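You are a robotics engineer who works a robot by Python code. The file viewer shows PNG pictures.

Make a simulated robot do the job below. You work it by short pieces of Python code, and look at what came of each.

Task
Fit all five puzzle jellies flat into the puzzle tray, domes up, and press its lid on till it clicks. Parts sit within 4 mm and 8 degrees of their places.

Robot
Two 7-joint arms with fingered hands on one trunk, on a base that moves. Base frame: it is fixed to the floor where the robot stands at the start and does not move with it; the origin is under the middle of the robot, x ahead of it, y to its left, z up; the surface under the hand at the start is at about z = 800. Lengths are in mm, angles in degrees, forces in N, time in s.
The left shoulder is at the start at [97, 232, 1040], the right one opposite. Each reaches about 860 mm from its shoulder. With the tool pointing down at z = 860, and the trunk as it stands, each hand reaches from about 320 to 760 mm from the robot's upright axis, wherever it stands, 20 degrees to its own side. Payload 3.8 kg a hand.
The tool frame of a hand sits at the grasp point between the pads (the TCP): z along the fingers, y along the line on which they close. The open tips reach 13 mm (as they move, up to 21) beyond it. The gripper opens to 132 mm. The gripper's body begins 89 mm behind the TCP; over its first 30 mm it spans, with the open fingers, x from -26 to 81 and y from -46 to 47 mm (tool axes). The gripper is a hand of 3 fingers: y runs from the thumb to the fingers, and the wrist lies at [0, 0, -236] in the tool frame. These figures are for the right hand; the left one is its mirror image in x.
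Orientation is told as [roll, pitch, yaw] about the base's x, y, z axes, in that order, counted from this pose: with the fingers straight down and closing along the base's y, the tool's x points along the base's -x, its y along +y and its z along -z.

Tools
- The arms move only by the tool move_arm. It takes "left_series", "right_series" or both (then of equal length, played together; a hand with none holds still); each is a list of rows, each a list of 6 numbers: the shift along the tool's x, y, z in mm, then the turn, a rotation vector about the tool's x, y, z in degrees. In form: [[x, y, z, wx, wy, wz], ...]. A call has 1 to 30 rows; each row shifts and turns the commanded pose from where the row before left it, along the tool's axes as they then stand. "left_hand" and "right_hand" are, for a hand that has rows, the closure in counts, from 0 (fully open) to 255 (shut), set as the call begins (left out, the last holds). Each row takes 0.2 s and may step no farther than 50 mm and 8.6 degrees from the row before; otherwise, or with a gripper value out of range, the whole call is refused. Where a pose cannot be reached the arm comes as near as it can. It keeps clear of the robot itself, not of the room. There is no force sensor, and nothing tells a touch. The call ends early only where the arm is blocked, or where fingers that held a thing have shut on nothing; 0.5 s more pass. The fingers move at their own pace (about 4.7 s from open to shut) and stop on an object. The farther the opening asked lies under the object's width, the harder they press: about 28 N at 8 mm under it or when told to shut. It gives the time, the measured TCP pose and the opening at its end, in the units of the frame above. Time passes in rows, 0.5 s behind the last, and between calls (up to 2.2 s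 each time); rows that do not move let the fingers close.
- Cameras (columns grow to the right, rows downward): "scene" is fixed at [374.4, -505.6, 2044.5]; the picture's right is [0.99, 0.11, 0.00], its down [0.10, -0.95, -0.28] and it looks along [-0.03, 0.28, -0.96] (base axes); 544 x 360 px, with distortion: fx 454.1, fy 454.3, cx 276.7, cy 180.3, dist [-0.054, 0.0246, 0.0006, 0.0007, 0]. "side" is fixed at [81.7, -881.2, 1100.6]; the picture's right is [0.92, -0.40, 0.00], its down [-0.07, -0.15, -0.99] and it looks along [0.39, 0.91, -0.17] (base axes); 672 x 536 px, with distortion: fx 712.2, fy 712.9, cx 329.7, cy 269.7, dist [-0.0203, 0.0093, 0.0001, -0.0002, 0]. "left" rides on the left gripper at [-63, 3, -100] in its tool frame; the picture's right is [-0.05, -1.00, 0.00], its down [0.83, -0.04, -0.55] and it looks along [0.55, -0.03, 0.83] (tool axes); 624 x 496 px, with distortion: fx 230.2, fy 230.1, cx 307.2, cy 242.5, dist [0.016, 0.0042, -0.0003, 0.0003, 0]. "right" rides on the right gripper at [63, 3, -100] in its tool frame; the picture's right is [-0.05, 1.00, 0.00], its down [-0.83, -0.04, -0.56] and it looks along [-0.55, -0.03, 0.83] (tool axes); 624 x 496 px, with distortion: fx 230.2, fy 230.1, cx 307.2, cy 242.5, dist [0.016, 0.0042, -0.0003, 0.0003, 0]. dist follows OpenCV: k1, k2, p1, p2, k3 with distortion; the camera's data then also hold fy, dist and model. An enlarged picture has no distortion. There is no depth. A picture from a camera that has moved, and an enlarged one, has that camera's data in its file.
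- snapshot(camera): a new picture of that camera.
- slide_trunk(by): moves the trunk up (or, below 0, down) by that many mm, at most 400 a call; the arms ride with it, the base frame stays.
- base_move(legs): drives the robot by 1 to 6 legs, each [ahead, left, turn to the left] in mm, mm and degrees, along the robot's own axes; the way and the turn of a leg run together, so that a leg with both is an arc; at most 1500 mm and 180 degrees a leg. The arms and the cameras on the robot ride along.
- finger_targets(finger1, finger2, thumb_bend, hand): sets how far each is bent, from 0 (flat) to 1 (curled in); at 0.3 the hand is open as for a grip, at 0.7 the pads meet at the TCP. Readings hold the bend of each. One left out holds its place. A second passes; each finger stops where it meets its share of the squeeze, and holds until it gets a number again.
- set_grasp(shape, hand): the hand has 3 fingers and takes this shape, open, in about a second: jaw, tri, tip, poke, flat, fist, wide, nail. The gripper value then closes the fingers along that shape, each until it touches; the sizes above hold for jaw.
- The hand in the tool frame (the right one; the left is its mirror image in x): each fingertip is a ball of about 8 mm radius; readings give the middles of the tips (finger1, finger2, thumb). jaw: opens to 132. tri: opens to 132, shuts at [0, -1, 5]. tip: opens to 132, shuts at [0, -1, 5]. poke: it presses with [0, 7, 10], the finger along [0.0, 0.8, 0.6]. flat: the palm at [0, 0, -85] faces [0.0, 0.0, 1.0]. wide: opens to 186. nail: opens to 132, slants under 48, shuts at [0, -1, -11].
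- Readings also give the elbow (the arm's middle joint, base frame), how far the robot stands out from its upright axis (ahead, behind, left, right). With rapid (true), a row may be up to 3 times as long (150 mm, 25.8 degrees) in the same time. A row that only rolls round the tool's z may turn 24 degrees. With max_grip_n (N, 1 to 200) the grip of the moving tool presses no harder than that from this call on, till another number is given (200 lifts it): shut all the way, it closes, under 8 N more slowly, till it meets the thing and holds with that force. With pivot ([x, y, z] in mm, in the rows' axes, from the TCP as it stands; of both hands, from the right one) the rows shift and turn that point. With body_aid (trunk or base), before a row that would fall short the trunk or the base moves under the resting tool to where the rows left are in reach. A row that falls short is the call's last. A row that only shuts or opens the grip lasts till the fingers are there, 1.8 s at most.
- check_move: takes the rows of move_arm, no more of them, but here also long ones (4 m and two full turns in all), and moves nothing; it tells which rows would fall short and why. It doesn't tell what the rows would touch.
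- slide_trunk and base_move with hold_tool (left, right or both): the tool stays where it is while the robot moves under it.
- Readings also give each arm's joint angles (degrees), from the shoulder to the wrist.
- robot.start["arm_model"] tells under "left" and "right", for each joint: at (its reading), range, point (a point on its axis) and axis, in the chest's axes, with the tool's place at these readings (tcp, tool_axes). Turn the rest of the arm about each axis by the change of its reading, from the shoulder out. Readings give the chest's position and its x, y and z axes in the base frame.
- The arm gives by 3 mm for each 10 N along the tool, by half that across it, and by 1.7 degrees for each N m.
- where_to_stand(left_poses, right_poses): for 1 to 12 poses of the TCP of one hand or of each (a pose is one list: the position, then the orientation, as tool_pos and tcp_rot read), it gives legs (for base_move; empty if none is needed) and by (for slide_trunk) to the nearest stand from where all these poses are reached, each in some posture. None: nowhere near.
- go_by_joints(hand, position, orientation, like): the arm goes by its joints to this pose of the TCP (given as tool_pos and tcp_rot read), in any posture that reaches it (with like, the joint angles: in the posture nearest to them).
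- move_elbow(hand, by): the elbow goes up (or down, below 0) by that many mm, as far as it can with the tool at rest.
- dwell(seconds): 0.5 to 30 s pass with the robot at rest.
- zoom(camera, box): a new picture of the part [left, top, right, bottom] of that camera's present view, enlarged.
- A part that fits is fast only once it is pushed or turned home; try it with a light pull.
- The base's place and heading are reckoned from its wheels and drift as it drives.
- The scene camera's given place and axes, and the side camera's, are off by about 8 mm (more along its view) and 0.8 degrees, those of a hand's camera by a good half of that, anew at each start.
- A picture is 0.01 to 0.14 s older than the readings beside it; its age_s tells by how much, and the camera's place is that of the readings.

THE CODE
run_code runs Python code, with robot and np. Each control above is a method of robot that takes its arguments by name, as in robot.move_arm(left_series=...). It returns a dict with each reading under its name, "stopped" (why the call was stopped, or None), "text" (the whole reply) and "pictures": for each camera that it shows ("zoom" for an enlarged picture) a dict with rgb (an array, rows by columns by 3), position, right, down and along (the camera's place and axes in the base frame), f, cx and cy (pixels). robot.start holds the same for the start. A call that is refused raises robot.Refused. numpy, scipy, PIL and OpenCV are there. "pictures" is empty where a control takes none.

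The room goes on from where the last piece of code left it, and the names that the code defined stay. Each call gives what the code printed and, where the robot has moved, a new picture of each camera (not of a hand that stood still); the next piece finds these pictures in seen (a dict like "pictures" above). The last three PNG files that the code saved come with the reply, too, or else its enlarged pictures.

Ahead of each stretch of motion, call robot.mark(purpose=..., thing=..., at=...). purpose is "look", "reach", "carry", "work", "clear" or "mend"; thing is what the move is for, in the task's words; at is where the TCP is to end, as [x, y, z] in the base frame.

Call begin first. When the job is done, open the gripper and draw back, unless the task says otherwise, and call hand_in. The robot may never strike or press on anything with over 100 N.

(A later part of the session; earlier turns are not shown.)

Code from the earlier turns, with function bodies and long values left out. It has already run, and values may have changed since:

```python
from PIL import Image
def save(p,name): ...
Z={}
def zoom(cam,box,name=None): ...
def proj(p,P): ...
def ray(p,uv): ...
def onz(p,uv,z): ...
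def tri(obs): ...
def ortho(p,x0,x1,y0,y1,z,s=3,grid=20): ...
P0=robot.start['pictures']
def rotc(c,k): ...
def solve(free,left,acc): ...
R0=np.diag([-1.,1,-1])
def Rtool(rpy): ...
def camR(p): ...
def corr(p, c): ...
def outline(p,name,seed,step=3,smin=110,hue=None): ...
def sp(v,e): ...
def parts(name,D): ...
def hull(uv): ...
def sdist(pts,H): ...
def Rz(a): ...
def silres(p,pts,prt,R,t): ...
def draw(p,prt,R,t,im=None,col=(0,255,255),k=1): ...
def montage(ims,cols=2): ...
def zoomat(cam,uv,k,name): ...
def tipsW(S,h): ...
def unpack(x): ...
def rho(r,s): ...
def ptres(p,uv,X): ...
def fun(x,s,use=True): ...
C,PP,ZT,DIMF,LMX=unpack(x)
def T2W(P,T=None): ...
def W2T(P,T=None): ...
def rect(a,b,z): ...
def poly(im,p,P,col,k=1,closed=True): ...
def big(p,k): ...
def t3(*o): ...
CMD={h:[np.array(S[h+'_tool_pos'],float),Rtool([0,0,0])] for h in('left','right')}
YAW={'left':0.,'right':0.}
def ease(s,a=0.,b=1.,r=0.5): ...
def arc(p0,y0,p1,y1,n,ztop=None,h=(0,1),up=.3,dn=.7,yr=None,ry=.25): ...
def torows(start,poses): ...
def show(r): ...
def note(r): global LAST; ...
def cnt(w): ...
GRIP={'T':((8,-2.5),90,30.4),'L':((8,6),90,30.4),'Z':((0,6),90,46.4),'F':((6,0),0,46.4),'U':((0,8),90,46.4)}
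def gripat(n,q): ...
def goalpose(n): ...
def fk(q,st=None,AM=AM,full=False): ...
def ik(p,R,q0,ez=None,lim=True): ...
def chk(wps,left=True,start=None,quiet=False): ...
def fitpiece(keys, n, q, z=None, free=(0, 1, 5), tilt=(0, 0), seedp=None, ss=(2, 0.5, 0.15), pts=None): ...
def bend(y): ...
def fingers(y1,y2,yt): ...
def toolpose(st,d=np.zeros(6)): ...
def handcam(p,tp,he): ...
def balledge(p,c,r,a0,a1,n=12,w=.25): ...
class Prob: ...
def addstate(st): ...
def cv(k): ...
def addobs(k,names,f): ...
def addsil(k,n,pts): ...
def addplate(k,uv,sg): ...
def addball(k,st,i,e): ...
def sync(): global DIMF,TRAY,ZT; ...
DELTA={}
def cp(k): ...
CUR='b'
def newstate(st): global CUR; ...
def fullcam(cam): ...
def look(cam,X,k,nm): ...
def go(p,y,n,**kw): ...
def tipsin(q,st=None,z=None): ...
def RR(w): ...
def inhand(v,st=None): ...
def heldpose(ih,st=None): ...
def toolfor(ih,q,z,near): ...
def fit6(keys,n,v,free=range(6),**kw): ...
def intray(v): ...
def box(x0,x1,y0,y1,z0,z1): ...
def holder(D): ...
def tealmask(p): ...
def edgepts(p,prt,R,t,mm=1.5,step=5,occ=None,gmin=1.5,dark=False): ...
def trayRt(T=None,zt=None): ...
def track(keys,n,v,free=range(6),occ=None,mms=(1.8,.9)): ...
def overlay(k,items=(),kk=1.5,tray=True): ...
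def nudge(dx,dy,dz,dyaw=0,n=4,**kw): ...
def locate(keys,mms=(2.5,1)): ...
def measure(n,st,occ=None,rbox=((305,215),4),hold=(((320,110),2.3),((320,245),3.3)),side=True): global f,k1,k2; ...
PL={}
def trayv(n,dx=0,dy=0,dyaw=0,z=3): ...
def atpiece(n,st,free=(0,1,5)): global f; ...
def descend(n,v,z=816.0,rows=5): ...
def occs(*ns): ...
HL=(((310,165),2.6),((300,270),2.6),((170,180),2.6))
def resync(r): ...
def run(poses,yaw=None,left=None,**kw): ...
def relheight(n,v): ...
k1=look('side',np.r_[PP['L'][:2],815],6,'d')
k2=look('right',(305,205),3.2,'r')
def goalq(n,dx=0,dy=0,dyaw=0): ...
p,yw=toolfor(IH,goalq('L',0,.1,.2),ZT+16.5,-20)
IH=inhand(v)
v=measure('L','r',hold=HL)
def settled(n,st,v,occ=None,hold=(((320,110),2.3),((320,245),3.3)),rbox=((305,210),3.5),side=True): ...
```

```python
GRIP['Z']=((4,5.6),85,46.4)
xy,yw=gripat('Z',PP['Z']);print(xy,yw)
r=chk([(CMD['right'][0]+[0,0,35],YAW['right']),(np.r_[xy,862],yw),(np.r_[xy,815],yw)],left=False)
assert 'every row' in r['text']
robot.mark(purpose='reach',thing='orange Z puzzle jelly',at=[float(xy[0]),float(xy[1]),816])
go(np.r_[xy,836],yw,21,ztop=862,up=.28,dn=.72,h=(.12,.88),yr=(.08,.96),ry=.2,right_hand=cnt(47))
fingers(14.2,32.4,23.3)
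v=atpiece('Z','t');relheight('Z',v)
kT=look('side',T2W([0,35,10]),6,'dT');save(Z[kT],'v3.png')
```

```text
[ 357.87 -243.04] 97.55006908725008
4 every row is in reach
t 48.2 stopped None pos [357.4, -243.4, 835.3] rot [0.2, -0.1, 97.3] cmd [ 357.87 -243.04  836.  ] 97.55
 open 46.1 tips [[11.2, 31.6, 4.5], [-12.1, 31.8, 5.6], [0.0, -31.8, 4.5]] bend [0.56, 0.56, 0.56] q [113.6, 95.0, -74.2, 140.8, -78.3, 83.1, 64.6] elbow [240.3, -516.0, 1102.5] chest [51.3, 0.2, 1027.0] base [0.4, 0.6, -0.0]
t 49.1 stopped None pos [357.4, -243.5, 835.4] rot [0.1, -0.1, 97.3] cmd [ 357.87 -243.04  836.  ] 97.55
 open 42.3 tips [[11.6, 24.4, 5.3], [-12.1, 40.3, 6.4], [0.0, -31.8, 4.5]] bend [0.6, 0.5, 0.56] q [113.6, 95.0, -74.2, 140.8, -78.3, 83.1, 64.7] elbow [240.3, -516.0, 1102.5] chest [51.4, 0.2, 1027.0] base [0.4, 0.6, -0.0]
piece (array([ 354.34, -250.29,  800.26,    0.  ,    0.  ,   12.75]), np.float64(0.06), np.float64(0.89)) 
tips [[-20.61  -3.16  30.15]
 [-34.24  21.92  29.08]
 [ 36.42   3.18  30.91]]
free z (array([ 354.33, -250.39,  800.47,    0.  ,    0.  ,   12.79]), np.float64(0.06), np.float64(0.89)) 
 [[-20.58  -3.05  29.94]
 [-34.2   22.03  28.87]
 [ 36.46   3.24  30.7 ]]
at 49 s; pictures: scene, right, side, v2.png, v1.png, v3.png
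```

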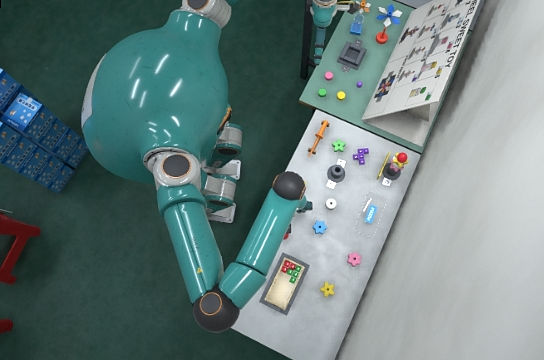

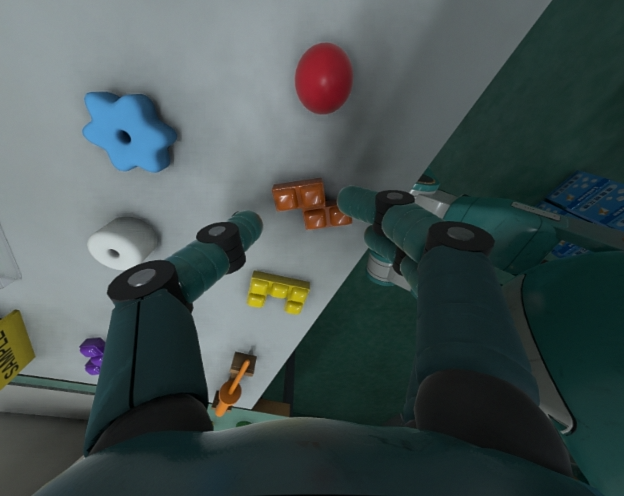

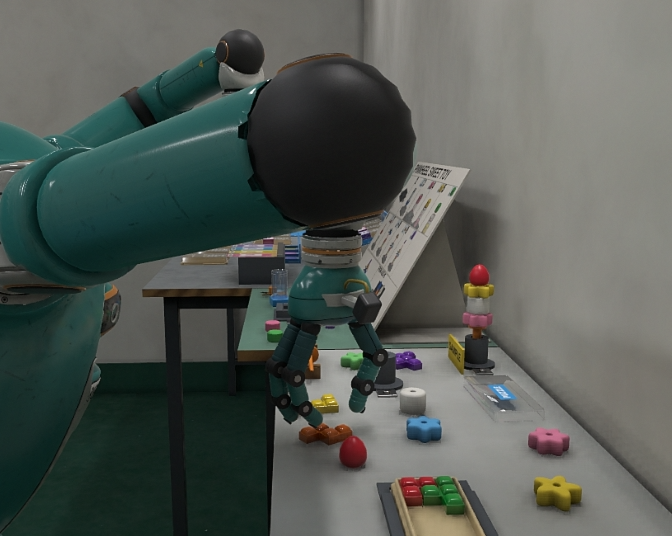

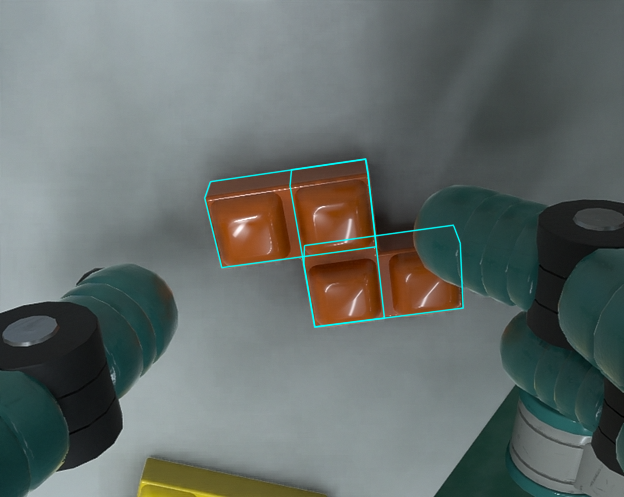

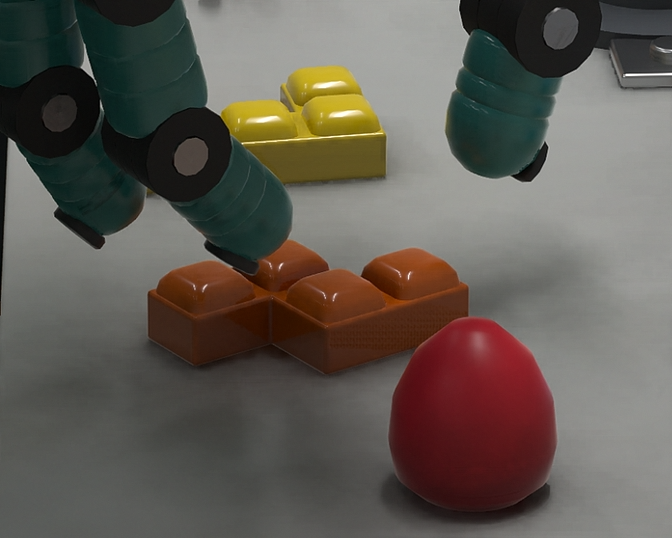

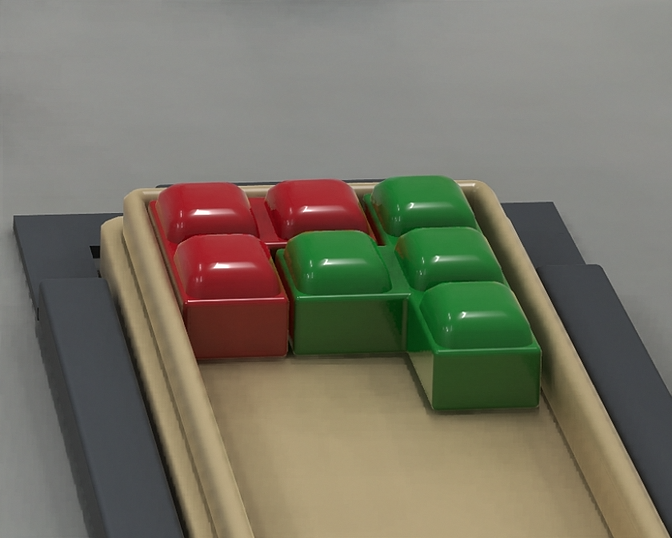

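```python
kS=look('scene',T2W([0,0,10]),6,'sT');save(Z[kS],'v3.png')
descend('Z',v,815.5)
v=atpiece('Z','u');relheight('Z',v)
```

```text
t 50.4 stopped None pos [357.3, -245.0, 814.7] rot [0.2, -0.1, 97.7] cmd [ 357.24 -243.72  815.5 ] 97.87
 open 41.6 tips [[11.8, 23.9, 5.6], [-11.8, 40.9, 6.2], [0.0, -31.8, 4.5]] bend [0.61, 0.5, 0.56] q [110.6, 94.2, -75.6, 141.5, -82.3, 80.9, 65.1] elbow [242.6, -515.7, 1096.5] chest [51.4, 0.2, 1027.0] base [0.4, 0.6, -0.0]
piece (array([ 354.77, -251.09,  800.26,    0.  ,    0.  ,   12.58]), np.float64(0.09), np.float64(0.9)) 
tips [[-20.91  -3.73   9.27]
 [-35.88  21.21   8.72]
 [ 35.59   3.38  10.28]]
free z (array([ 354.78, -251.34,  800.75,    0.  ,    0.  ,   12.66]), np.float64(0.07), np.float64(0.96)) 
 [[-20.86  -3.46   8.78]
 [-35.8   21.5    8.23]
 [ 35.64   3.57   9.79]]
at 50 s; pictures: scene, right, side, v3.png, v2.png, v1.png
```

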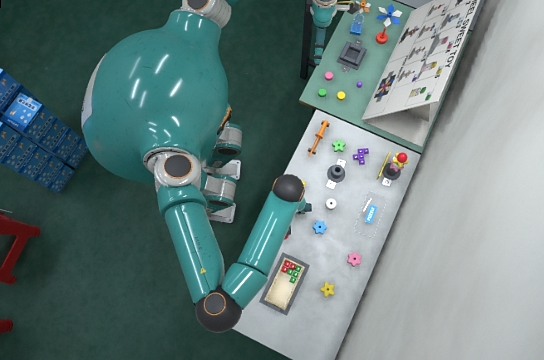

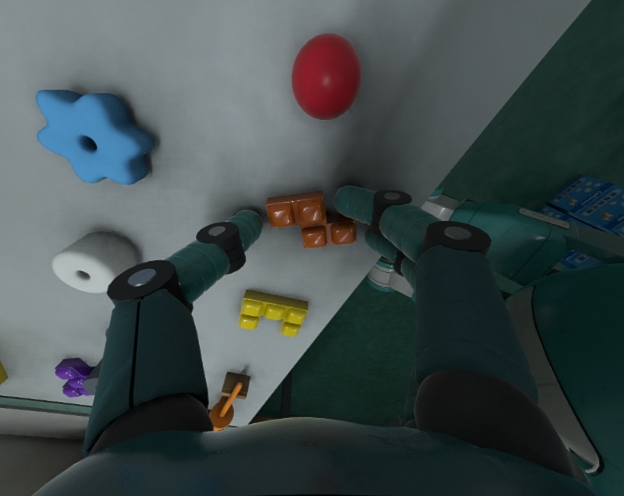

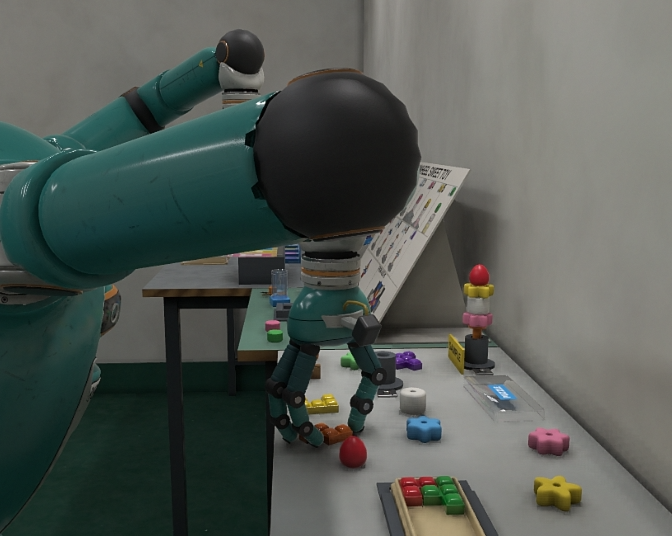

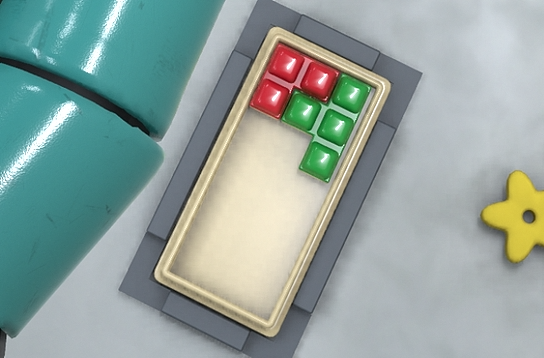

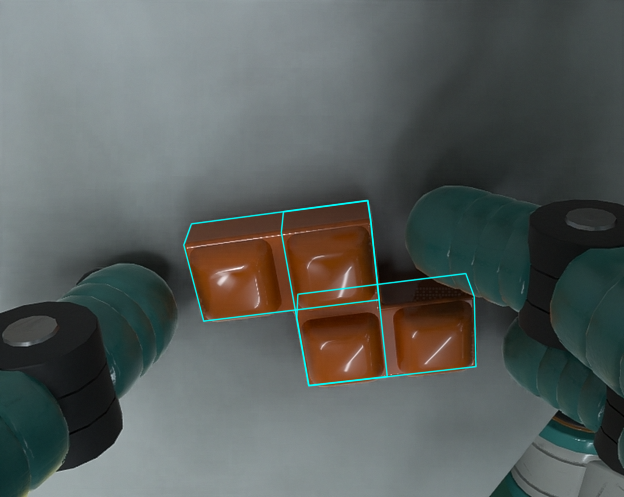

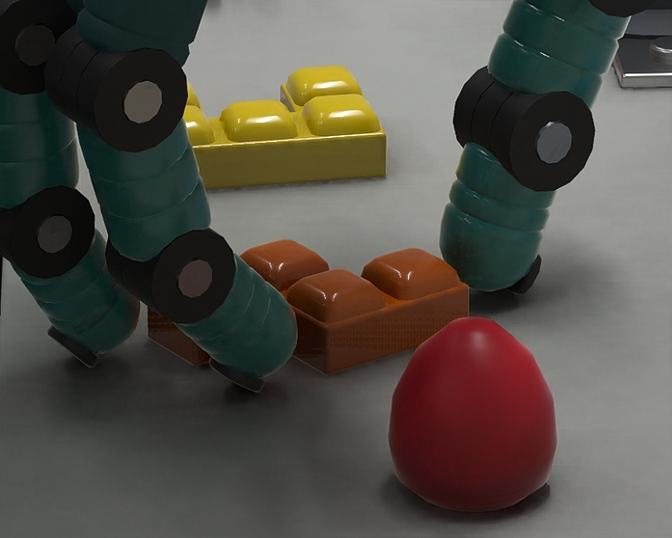

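```python
fingers(5.7,24,15)
v=atpiece('Z','v');relheight('Z',v);v0=track([CUR+'_r'],'Z',v,(0,1,2,5))[0];IH=inhand(v0)
p,yw=toolfor(IH,goalq('Z'),ZT+10,70)
robot.mark(purpose='carry',thing='orange Z puzzle jelly',at=[float(a) for a in p])
go(CMD['right'][0]+[0,0,8],YAW['right'],4)
newstate('w');k1=look('side',np.r_[PP['Z'][:2],815],6,'d');k2=look('right',(305,205),3.2,'r')
v=heldpose(IH);g=track([k2],'Z',v);print(v,g,tipsin(g[0],z=g[0][2]));print(track([k1,k2],'Z',g[0]));save(Z[k1],'v1.png');save(Z[k2],'v3.png')
for n in 'TL':
    g=track(['t_dT','t_sT'],n,trayv(n,-.2,.3,0,3.9),(0,1,5),mms=(1,.6));print(n,intray(g[0]),g[1:])
```

```text
t 51.6 stopped None pos [357.0, -245.0, 815.2] rot [0.2, -0.1, 97.7] cmd [ 357.24 -243.72  815.5 ] 97.87
 open 29.7 tips [[11.6, 19.0, 5.3], [-12.3, 35.5, 5.2], [0.3, -23.2, 4.1]] bend [0.63, 0.53, 0.61] q [110.7, 94.3, -75.5, 141.5, -82.2, 80.9, 65.1] elbow [242.6, -515.7, 1096.5] chest [51.4, 0.2, 1027.0] base [0.4, 0.6, -0.0]
piece (array([ 352.93, -251.36,  800.26,    0.  ,    0.  ,   10.71]), np.float64(0.05), np.float64(0.83)) 
tips [[-14.16  -4.51   9.81]
 [-29.42  20.2    9.96]
 [ 28.57   4.63  10.95]]
free z (array([ 352.93, -251.39,  800.32,    0.  ,    0.  ,   10.72]), np.float64(0.07), np.float64(0.82)) 
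 [[-14.15  -4.48   9.76]
 [-29.4   20.23   9.91]
 [ 28.58   4.64  10.89]]
t 52.9 stopped None pos [356.9, -243.3, 825.3] rot [0.2, -0.1, 97.7] cmd [ 357.24 -243.72  823.5 ] 97.87
 open 29.7 tips [[11.6, 19.0, 5.3], [-12.3, 35.5, 5.2], [0.3, -23.2, 4.1]] bend [0.63, 0.53, 0.61] q [111.7, 94.5, -74.6, 141.4, -80.6, 81.9, 65.0] elbow [241.0, -515.0, 1098.3] chest [51.4, 0.2, 1027.0] base [0.4, 0.6, -0.0]
[ 352.88 -250.54  809.37    0.     -0.     10.72] (array([ 352.49, -250.66,  809.56,    0.22,   -1.28,   10.26]), np.float64(0.07), np.float64(0.86)) [[-13.72  -4.54   9.56]
 [-29.17  20.05   9.71]
 [ 28.94   4.92  10.7 ]]
(array([ 352.35, -250.8 ,  809.83,   -1.26,   -0.73,   10.25]), np.float64(0.1), np.float64(0.77))
T [15.79 32.76  3.9   0.    0.    0.24] (np.float64(0.08), np.float64(0.75))
L [-16.11  48.35   3.9    0.     0.     0.62] (np.float64(0.15), np.float64(0.58))
at 53 s; pictures: scene, right, side, v2.png, v1.png, v3.png
```

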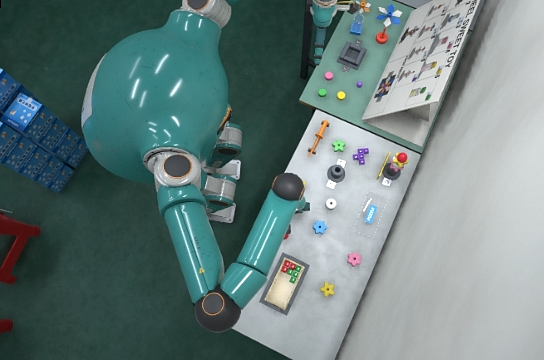

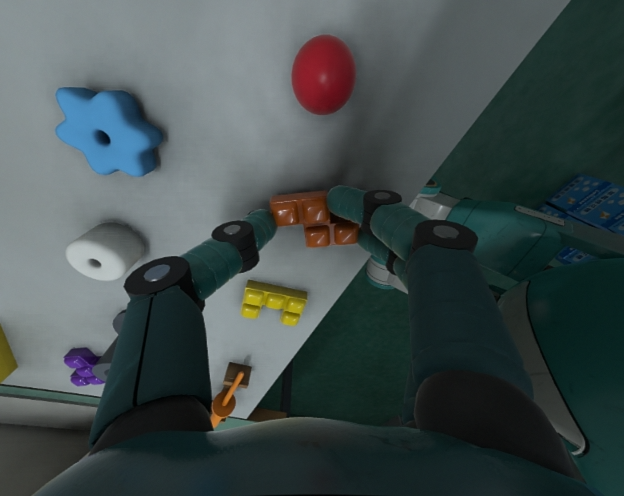

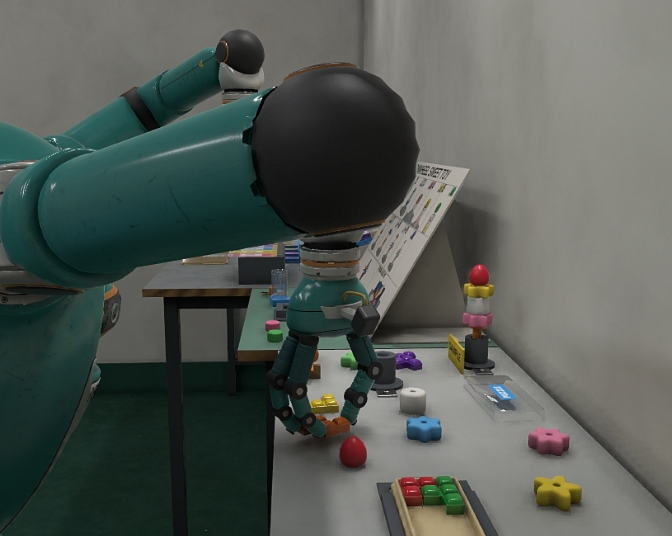

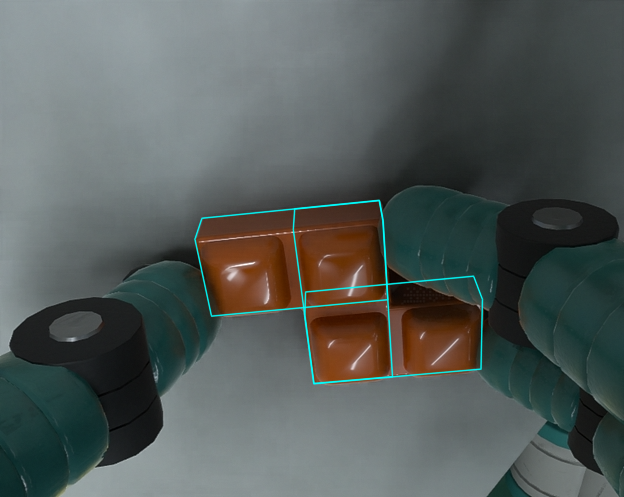

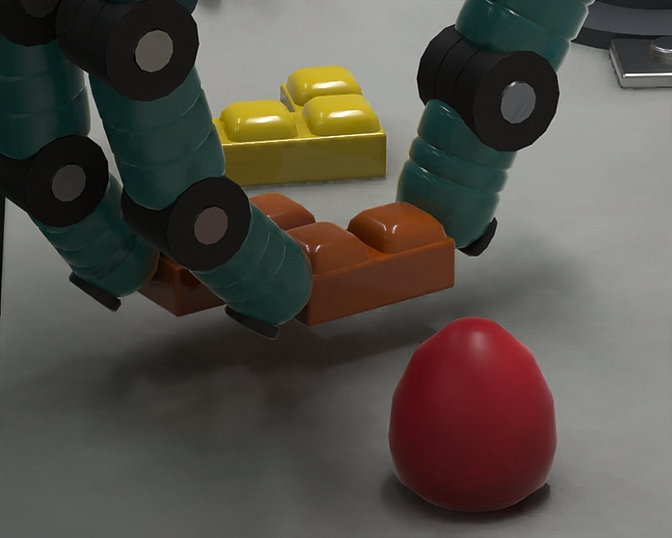

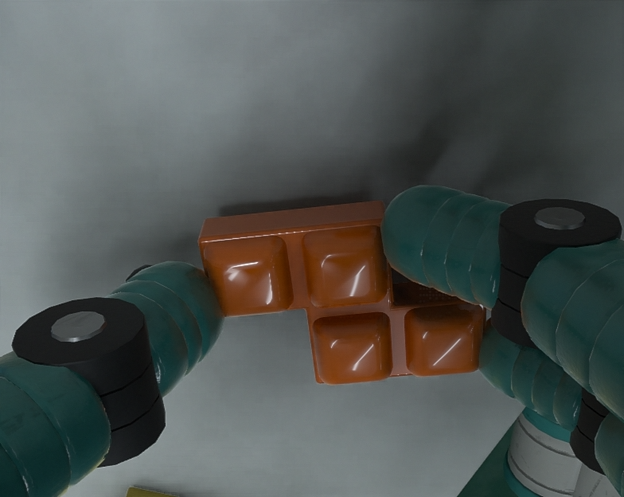

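```python
PL['T']=trayv('T',-.2,.6,.3,3.9);PL['L']=trayv('L',-.1,.35,.2,3.9)
g=track([k2],'Z',v,(0,1,2,5));IH=inhand(g[0])
p,yw=toolfor(IH,goalq('Z',0,.2),ZT+16.5,70);print(p,yw)
go(p,yw,17,ztop=863,up=.3,dn=.66,h=(.14,.82),yr=(.1,.8))
HZ=(((315,110),2.2),((315,265),2.8))
v=measure('Z','x',hold=HZ,rbox=((312,215),3.6))
Image.fromarray(montage([overlay(k,[('Z',v)]+list(PL.items()),1) for k in(k1,k2)],2)).save('v3.png')
```

```text
[ 377.24 -431.09  831.77] 66.98433051759606
t 56.6 stopped None pos [376.8, -430.9, 830.5] rot [-0.1, 0.3, 67.0] cmd [ 377.24 -431.09  831.77] 66.98
 open 29.7 tips [[11.6, 19.0, 5.3], [-12.3, 35.5, 5.2], [0.3, -23.2, 4.1]] bend [0.63, 0.53, 0.61] q [106.9, 119.9, -81.4, 124.1, -76.9, 78.1, 51.4] elbow [106.0, -545.2, 1124.3] chest [51.4, 0.2, 1026.7] base [0.4, 0.6, -0.0]
tool-cmd [-0.5   0.53 -0.03] [-0.05  0.03 -0.04]
pred [-0.65  0.47 16.49 -0.26 -0.13 -0.03]
hand [-0.56  0.48 16.49 -0.26 -0.13  0.14] (np.float64(0.09), np.float64(0.7))
side [-0.85 -0.14 16.49 -0.26 -0.13  0.32] (np.float64(0.06), np.float64(0.86))
both [-0.62  0.69 16.04  0.12 -0.46 -0.  ] (np.float64(0.07), np.float64(0.75))
at 57 s; pictures: scene, right, side, v1.png, v2.png, v3.png
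```

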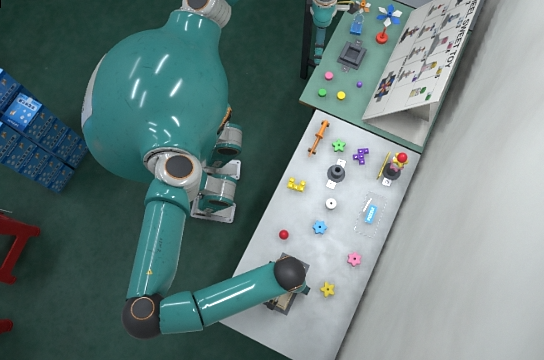

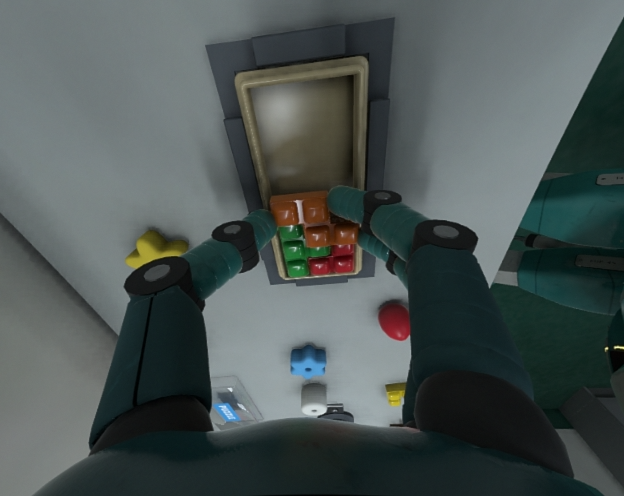

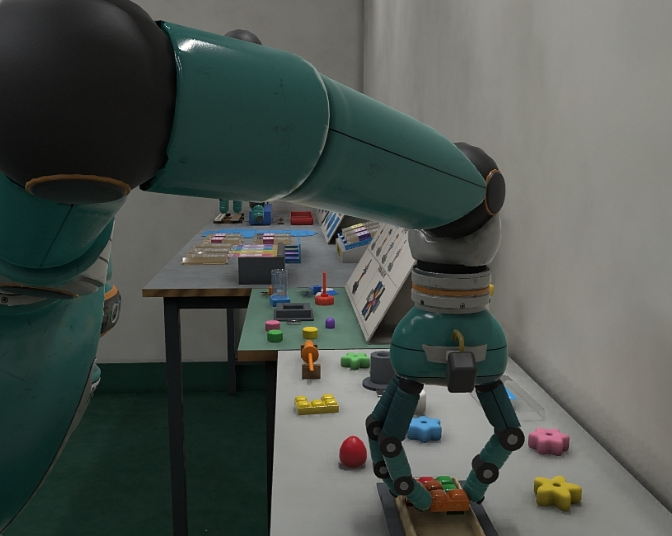

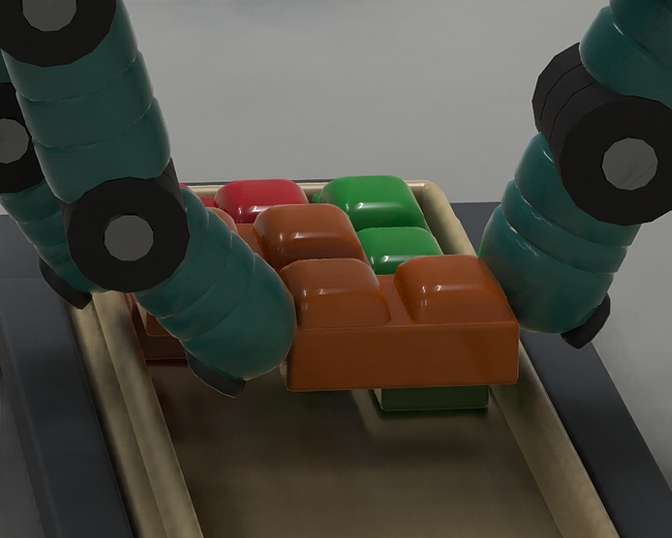

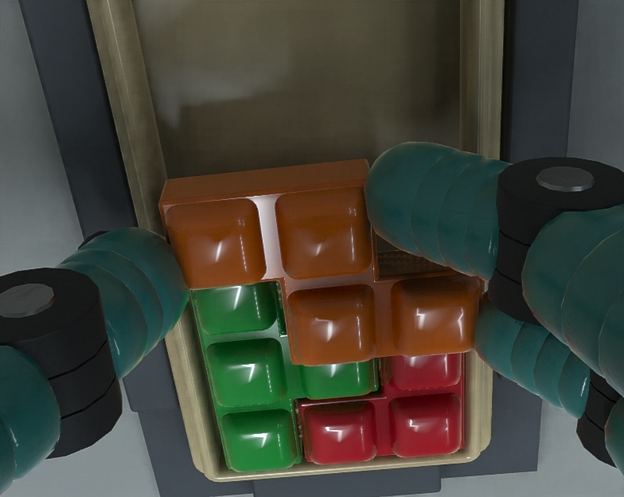

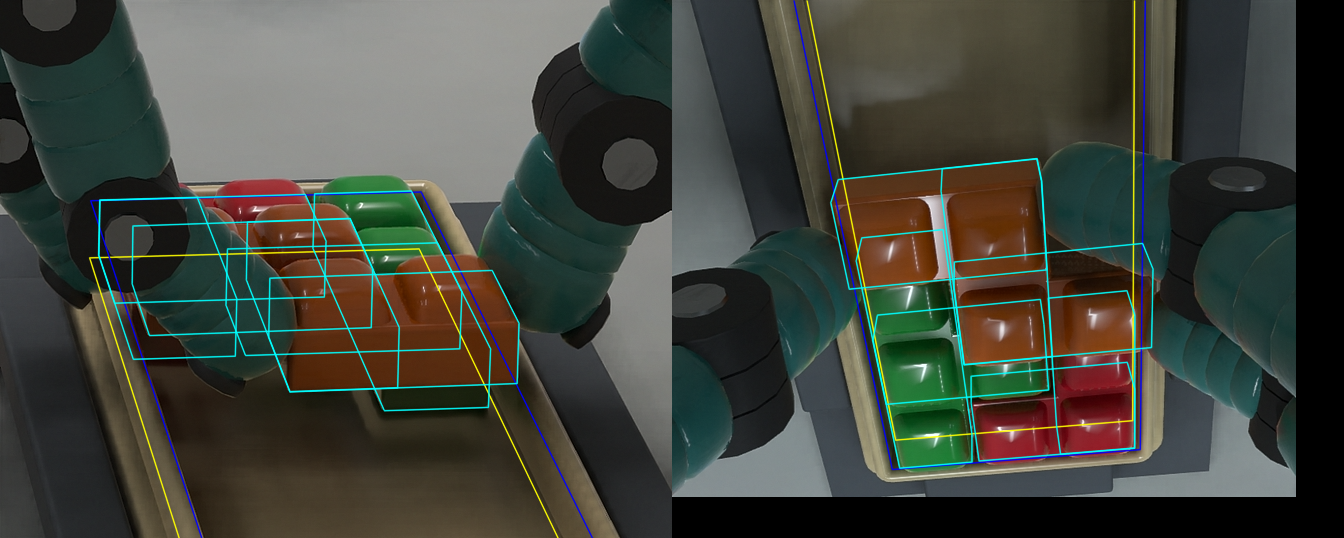

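```python
IH=inhand(v)
nudge(.9,-.4,-5.9)
v=measure('Z','y',hold=HZ,rbox=((312,215),3.6))
```

```text
t 57.6 stopped None pos [376.7, -430.4, 825.7] rot [0.3, -0.3, 67.0] cmd [ 377.95 -431.77  825.87] 66.98
 open 29.7 tips [[11.6, 19.0, 5.3], [-12.3, 35.5, 5.2], [0.3, -23.2, 4.1]] bend [0.63, 0.53, 0.61] q [106.3, 119.7, -82.0, 123.9, -77.0, 77.0, 51.0] elbow [105.9, -543.5, 1124.3] chest [51.4, 0.2, 1026.7] base [0.4, 0.6, -0.0]
tool-cmd [-0.86  1.5   0.29] [ 0.03  0.01 -0.06]
pred [-0.45  1.19 10.44  0.51 -0.27 -0.03]
hand [-0.36  1.23 10.44  0.51 -0.27 -0.19] (np.float64(0.11), np.float64(0.66))
side [-0.54  1.01 10.44  0.51 -0.27  0.01] (np.float64(0.04), np.float64(0.86))
both [-0.45  1.27 10.32  0.83 -0.26 -0.07] (np.float64(0.1), np.float64(0.75))
at 58 s; pictures: scene, right, side, v1.png, v2.png
```

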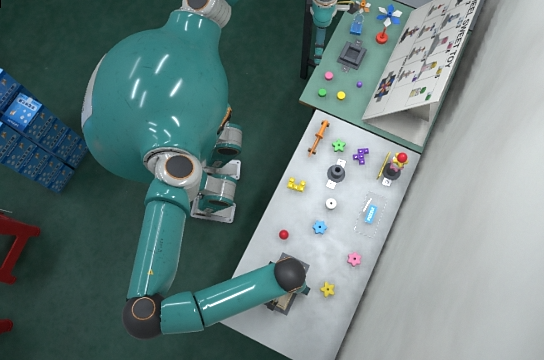

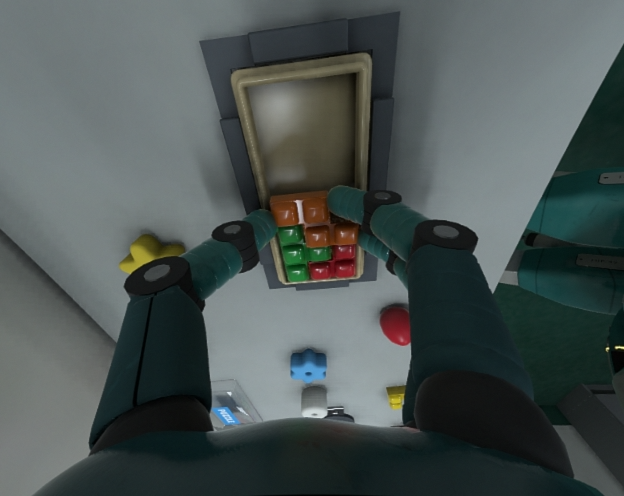

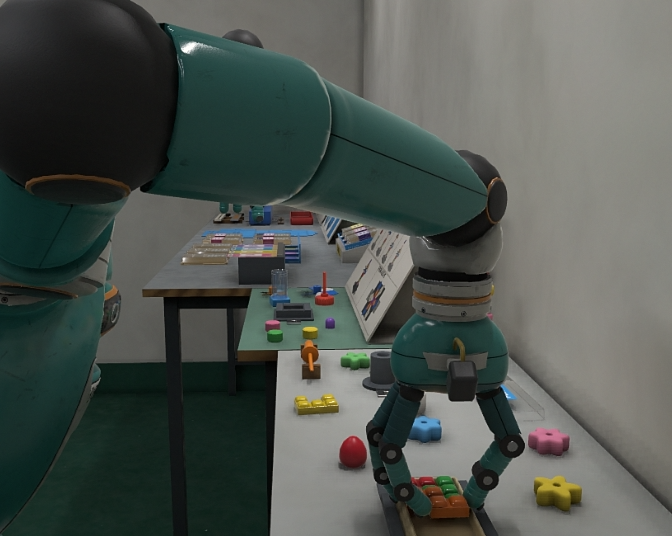

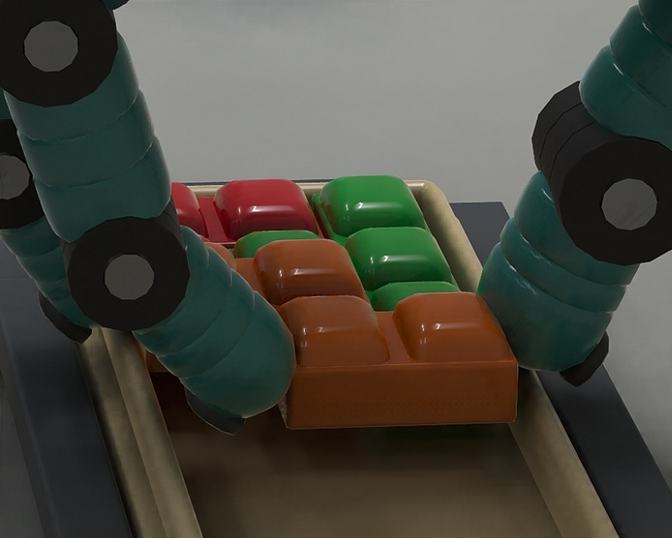

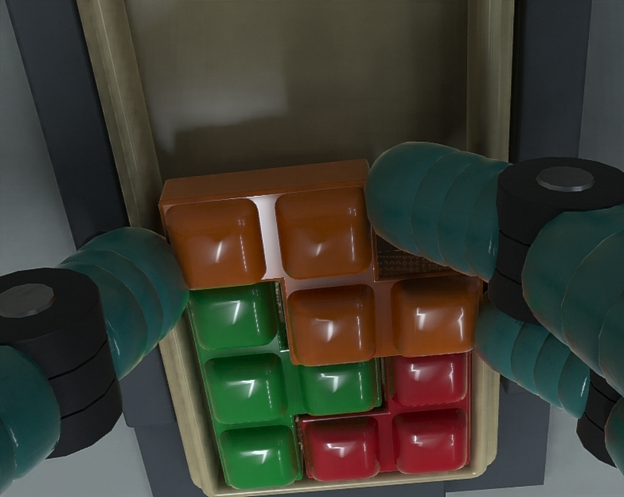

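```python
robot.mark(purpose='clear',thing='orange Z puzzle jelly',at=[float(a) for a in CMD['right'][0]])
fingers(15.5,32.5,20)
settled('Z','z',v,hold=HZ,rbox=((312,225),3.5))
```

```text
t 58.6 stopped None pos [376.7, -430.3, 825.9] rot [0.3, -0.3, 67.0] cmd [ 377.95 -431.77  825.87] 66.98
 open 41.1 tips [[11.8, 24.5, 4.6], [-11.9, 40.5, 5.5], [0.5, -31.1, 3.7]] bend [0.6, 0.5, 0.57] q [106.3, 119.7, -81.9, 123.9, -76.9, 77.0, 51.0] elbow [105.9, -543.5, 1124.3] chest [51.4, 0.2, 1026.7] base [0.4, 0.6, -0.0]
tool-cmd [-0.87  1.52  0.31] [ 0.03  0.01 -0.05]
flat [ 0.03  0.38  3.9   0.    0.   -0.17] (np.float64(0.09), np.float64(0.8))
at 59 s; pictures: scene, right, side, v1.png, v2.png, v3.png
```

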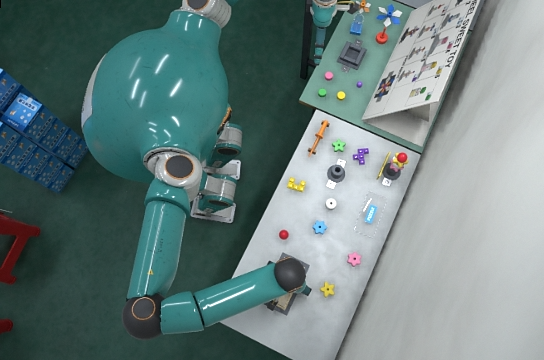

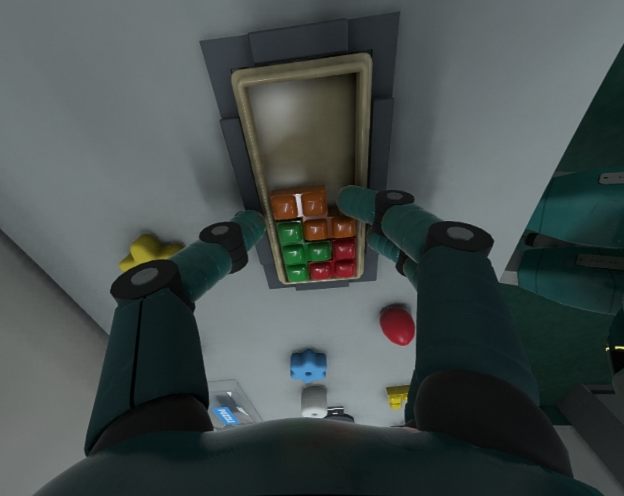

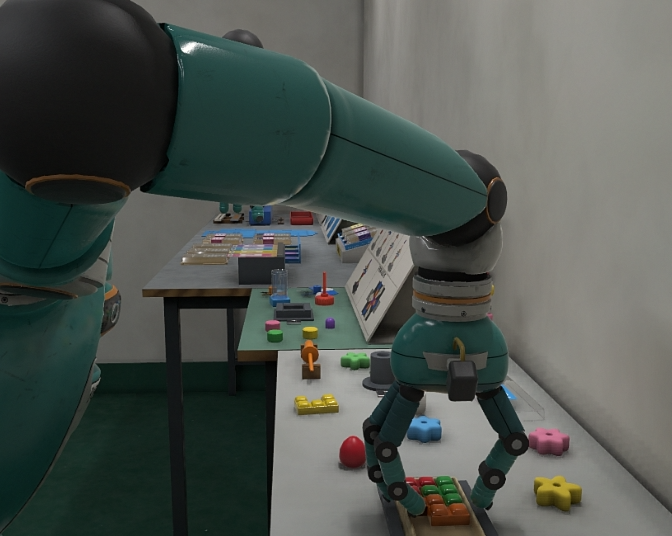

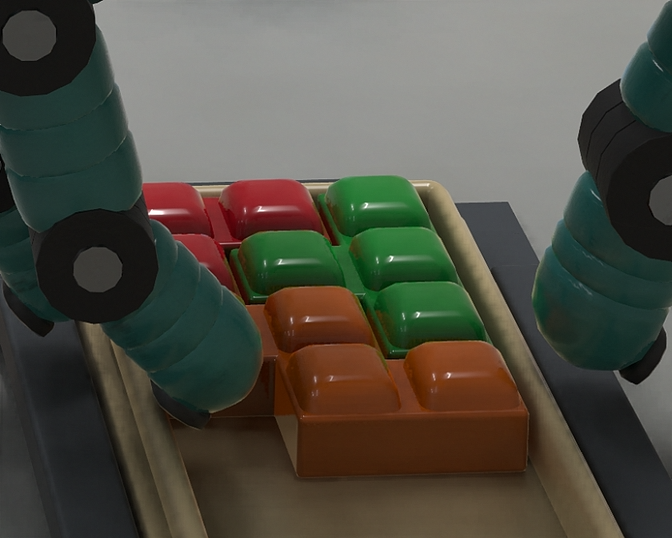

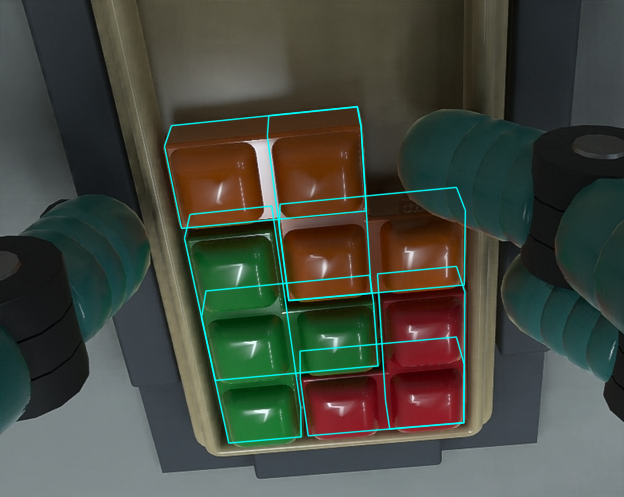

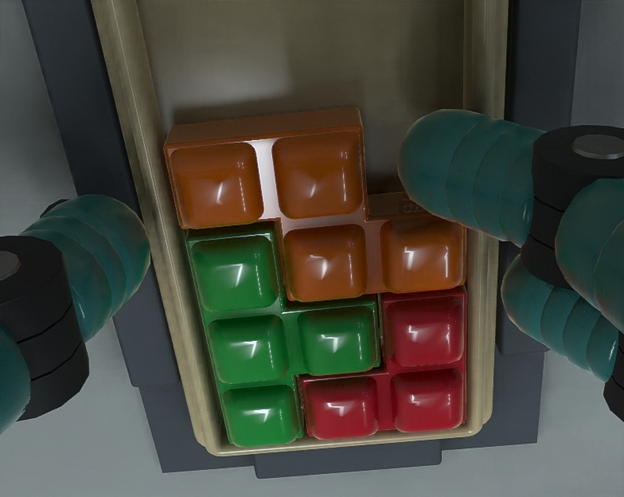

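```python
print('poster foot',tri([(cp('s3'),(122,306)),(cp('d0'),(197,121))]))
print('poster back foot',onz(cp('s3'),(305,320),800), 'top',tri([(cp('s3'),(322,259)),(corr(P0['side'],C['side']),(469,169))]))
print('tower egg',tri([(cp('s1'),(488,115)),(corr(P0['side'],C['side']),(479,275))]))
print('sign',tri([(cp('s1'),(360,222)),(cp('d0'),(391,138))]),tri([(cp('s1'),(425,87)),(cp('d0'),(364,106))]))
GRIP['F']=((5.75,0),-4.3,46.4)
xy,yw=gripat('F',PP['F']);print(xy,yw)
r=chk([(CMD['right'][0]+[0,0,35],YAW['right']),(np.r_[xy,872],yw),(np.r_[xy,815],yw),(np.r_[xy,872],yw),([366,-444,860],66),([366,-444,826],66),([376,-160,860],78),([376,-160,815],78),([356,-472,826],70)],left=False)
```

```text
poster foot (array([550.19,  58.8 , 804.08]), [np.float64(0.1), np.float64(0.1)])
poster back foot [764.77  63.78 800.  ] top (array([ 693.29,    7.25, 1064.96]), [np.float64(3.4), np.float64(3.4)])
tower egg (array([642.08, -94.26, 927.04]), [np.float64(0.2), np.float64(0.2)])
sign (array([ 596.81, -128.72,  836.61]), [np.float64(0.4), np.float64(0.4)]) (array([629.65, -46.47, 833.69]), [np.float64(0.5), np.float64(0.5)])
[559.42 -57.23] 5.933968464200254
9 every row is in reach
at 59 s; pictures: scene, side
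```

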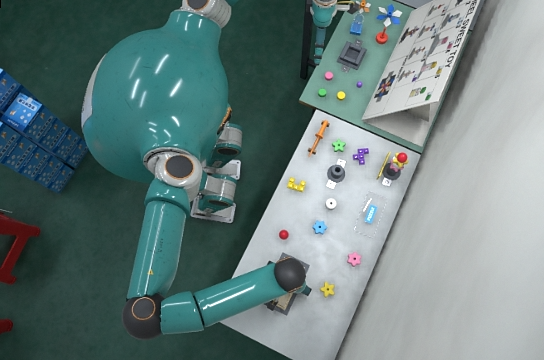

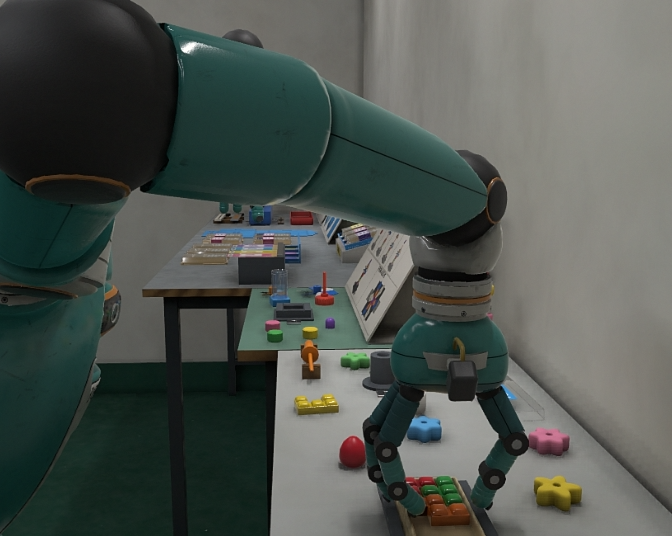

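```python
robot.mark(purpose='reach',thing='purple F puzzle jelly',at=[float(xy[0]),float(xy[1]),815])
go(np.r_[xy,846],yw,21,ztop=872,up=.25,dn=.74,h=(.08,.94),yr=(.1,.7))
v=atpiece('F','A');relheight('F',v)
kT=look('side',T2W([0,15,10]),6,'dT');kS=look('scene',T2W([0,0,10]),6,'sT');save(Z[kS],'v3.png')
for n in 'TLZ':
    g=track([kT,kS],n,PL[n],(0,1,5),mms=(1,.6),occ=occs(*{'T':'Z','L':'Z','Z':''}[n]));print(n,intray(g[0]),g[1:])
```

```text
t 63.2 stopped None pos [559.8, -57.6, 845.7] rot [0.3, 0.2, 5.6] cmd [559.42 -57.23 846.  ] 5.93
 open 41.0 tips [[11.8, 24.5, 4.6], [-11.9, 40.5, 5.5], [0.5, -31.1, 3.7]] bend [0.6, 0.5, 0.57] q [123.3, 47.3, -79.2, 85.0, -81.2, 89.3, 149.1] elbow [408.3, -315.0, 1080.4] chest [51.1, 0.9, 1026.6] base [0.4, 0.6, -0.0]
piece (array([552.7 , -58.75, 800.26,   0.  ,   0.  ,  10.4 ]), np.float64(0.11), np.float64(0.86)) 
tips [[ -2.75  25.46  41.07]
 [ 22.16  39.49  40.17]
 [  4.02 -30.88  41.81]]
free z (array([552.75, -58.75, 800.13,   0.  ,   0.  ,  10.4 ]), np.float64(0.1), np.float64(0.86)) 
 [[ -2.8   25.46  41.21]
 [ 22.12  39.5   40.31]
 [  3.97 -30.87  41.94]]
T [15.64 32.91  3.9   0.    0.    0.36] (np.float64(0.1), np.float64(0.67))
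L [-16.13  48.33   3.9    0.     0.     0.42] (np.float64(0.22), np.float64(0.53))
Z [ 0.04  0.24  3.9   0.    0.   -0.09] (np.float64(0.07), np.float64(0.91))
at 63 s; pictures: scene, right, side, v2.png, v1.png, v3.png
```

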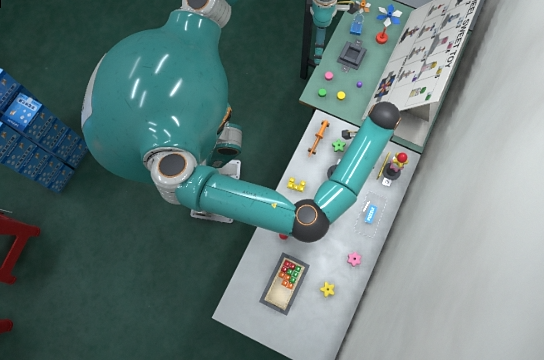

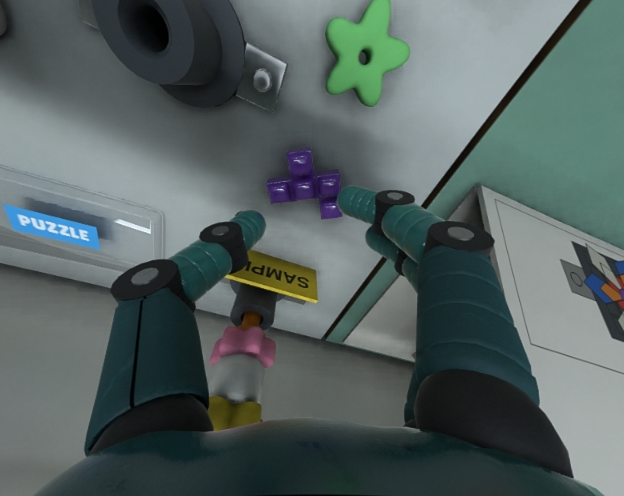

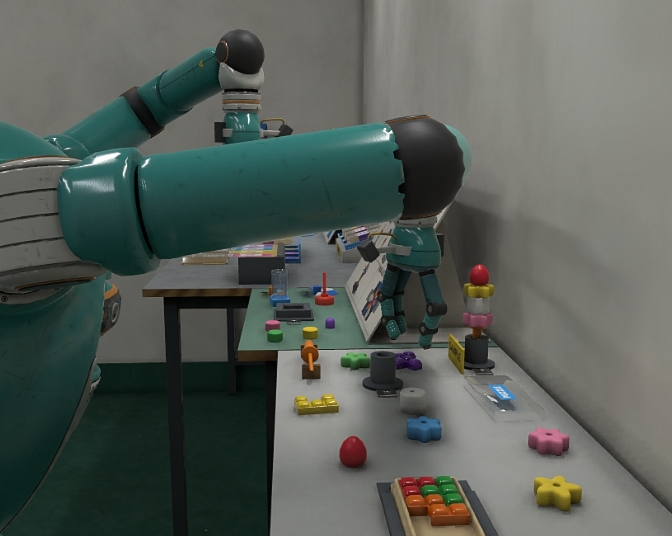

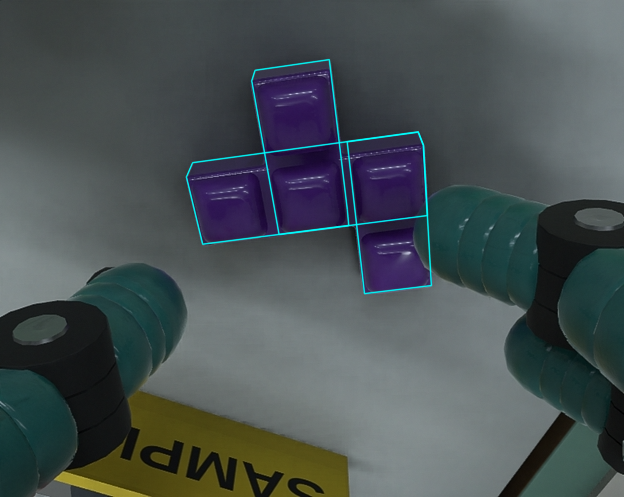

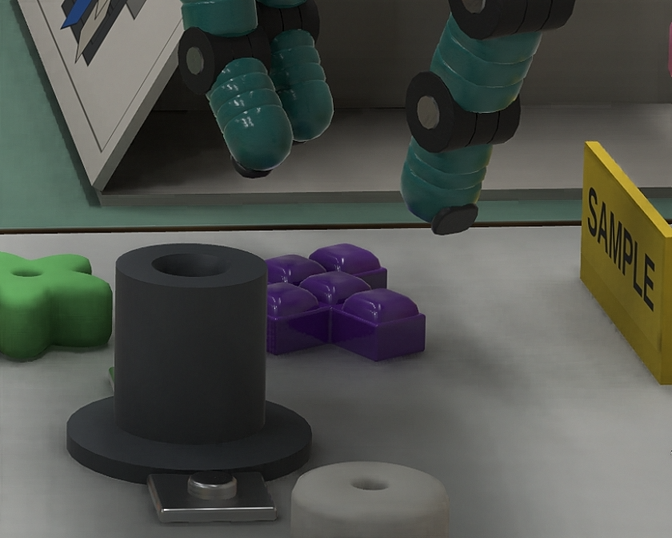

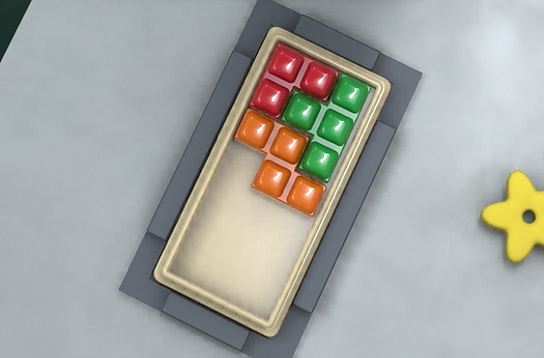

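```python
def descend(n,v,z=816.0,rows=5,**kw):
    xy,yw=gripat(n,v[[0,1,5]]);p,R=toolpose(CUR,DELTA.get(CUR,np.zeros(6)));Q=R@R0;y0=np.degrees(np.arctan2(Q[1,0],Q[0,0]))
    go(np.r_[CMD['right'][0][:2]+xy-p[:2],z],YAW['right']+(yw-y0+180)%360-180,rows,**kw)
descend('F',v,815.3,rows=9,right_hand=cnt(55))
v=atpiece('F','B');relheight('F',v)
```

```text
t 65.5 stopped None pos [557.8, -57.8, 814.2] rot [0.3, 0.3, 6.2] cmd [558.17 -57.53 815.3 ] 6.27
 open 54.4 tips [[11.4, 34.9, 4.7], [-12.4, 36.3, 5.1], [-0.2, -36.3, 4.5]] bend [0.54, 0.53, 0.54] q [120.6, 47.0, -80.2, 86.2, -83.4, 86.6, 149.3] elbow [410.0, -317.5, 1067.2] chest [51.2, 0.9, 1026.5] base [0.4, 0.6, -0.0]
piece (array([552.5 , -58.32, 800.26,   0.  ,   0.  ,  10.47]), np.float64(0.09), np.float64(0.86)) 
tips [[ -3.29  35.31   9.91]
 [ 20.55  34.95   9.45]
 [  3.01 -36.55   9.89]]
free z (array([552.7 , -58.28, 799.8 ,   0.  ,   0.  ,  10.57]), np.float64(0.07), np.float64(0.92)) 
 [[ -3.43  35.31  10.37]
 [ 20.41  34.9    9.91]
 [  2.75 -36.57  10.35]]
at 66 s; pictures: scene, right, side, v2.png, v1.png
```

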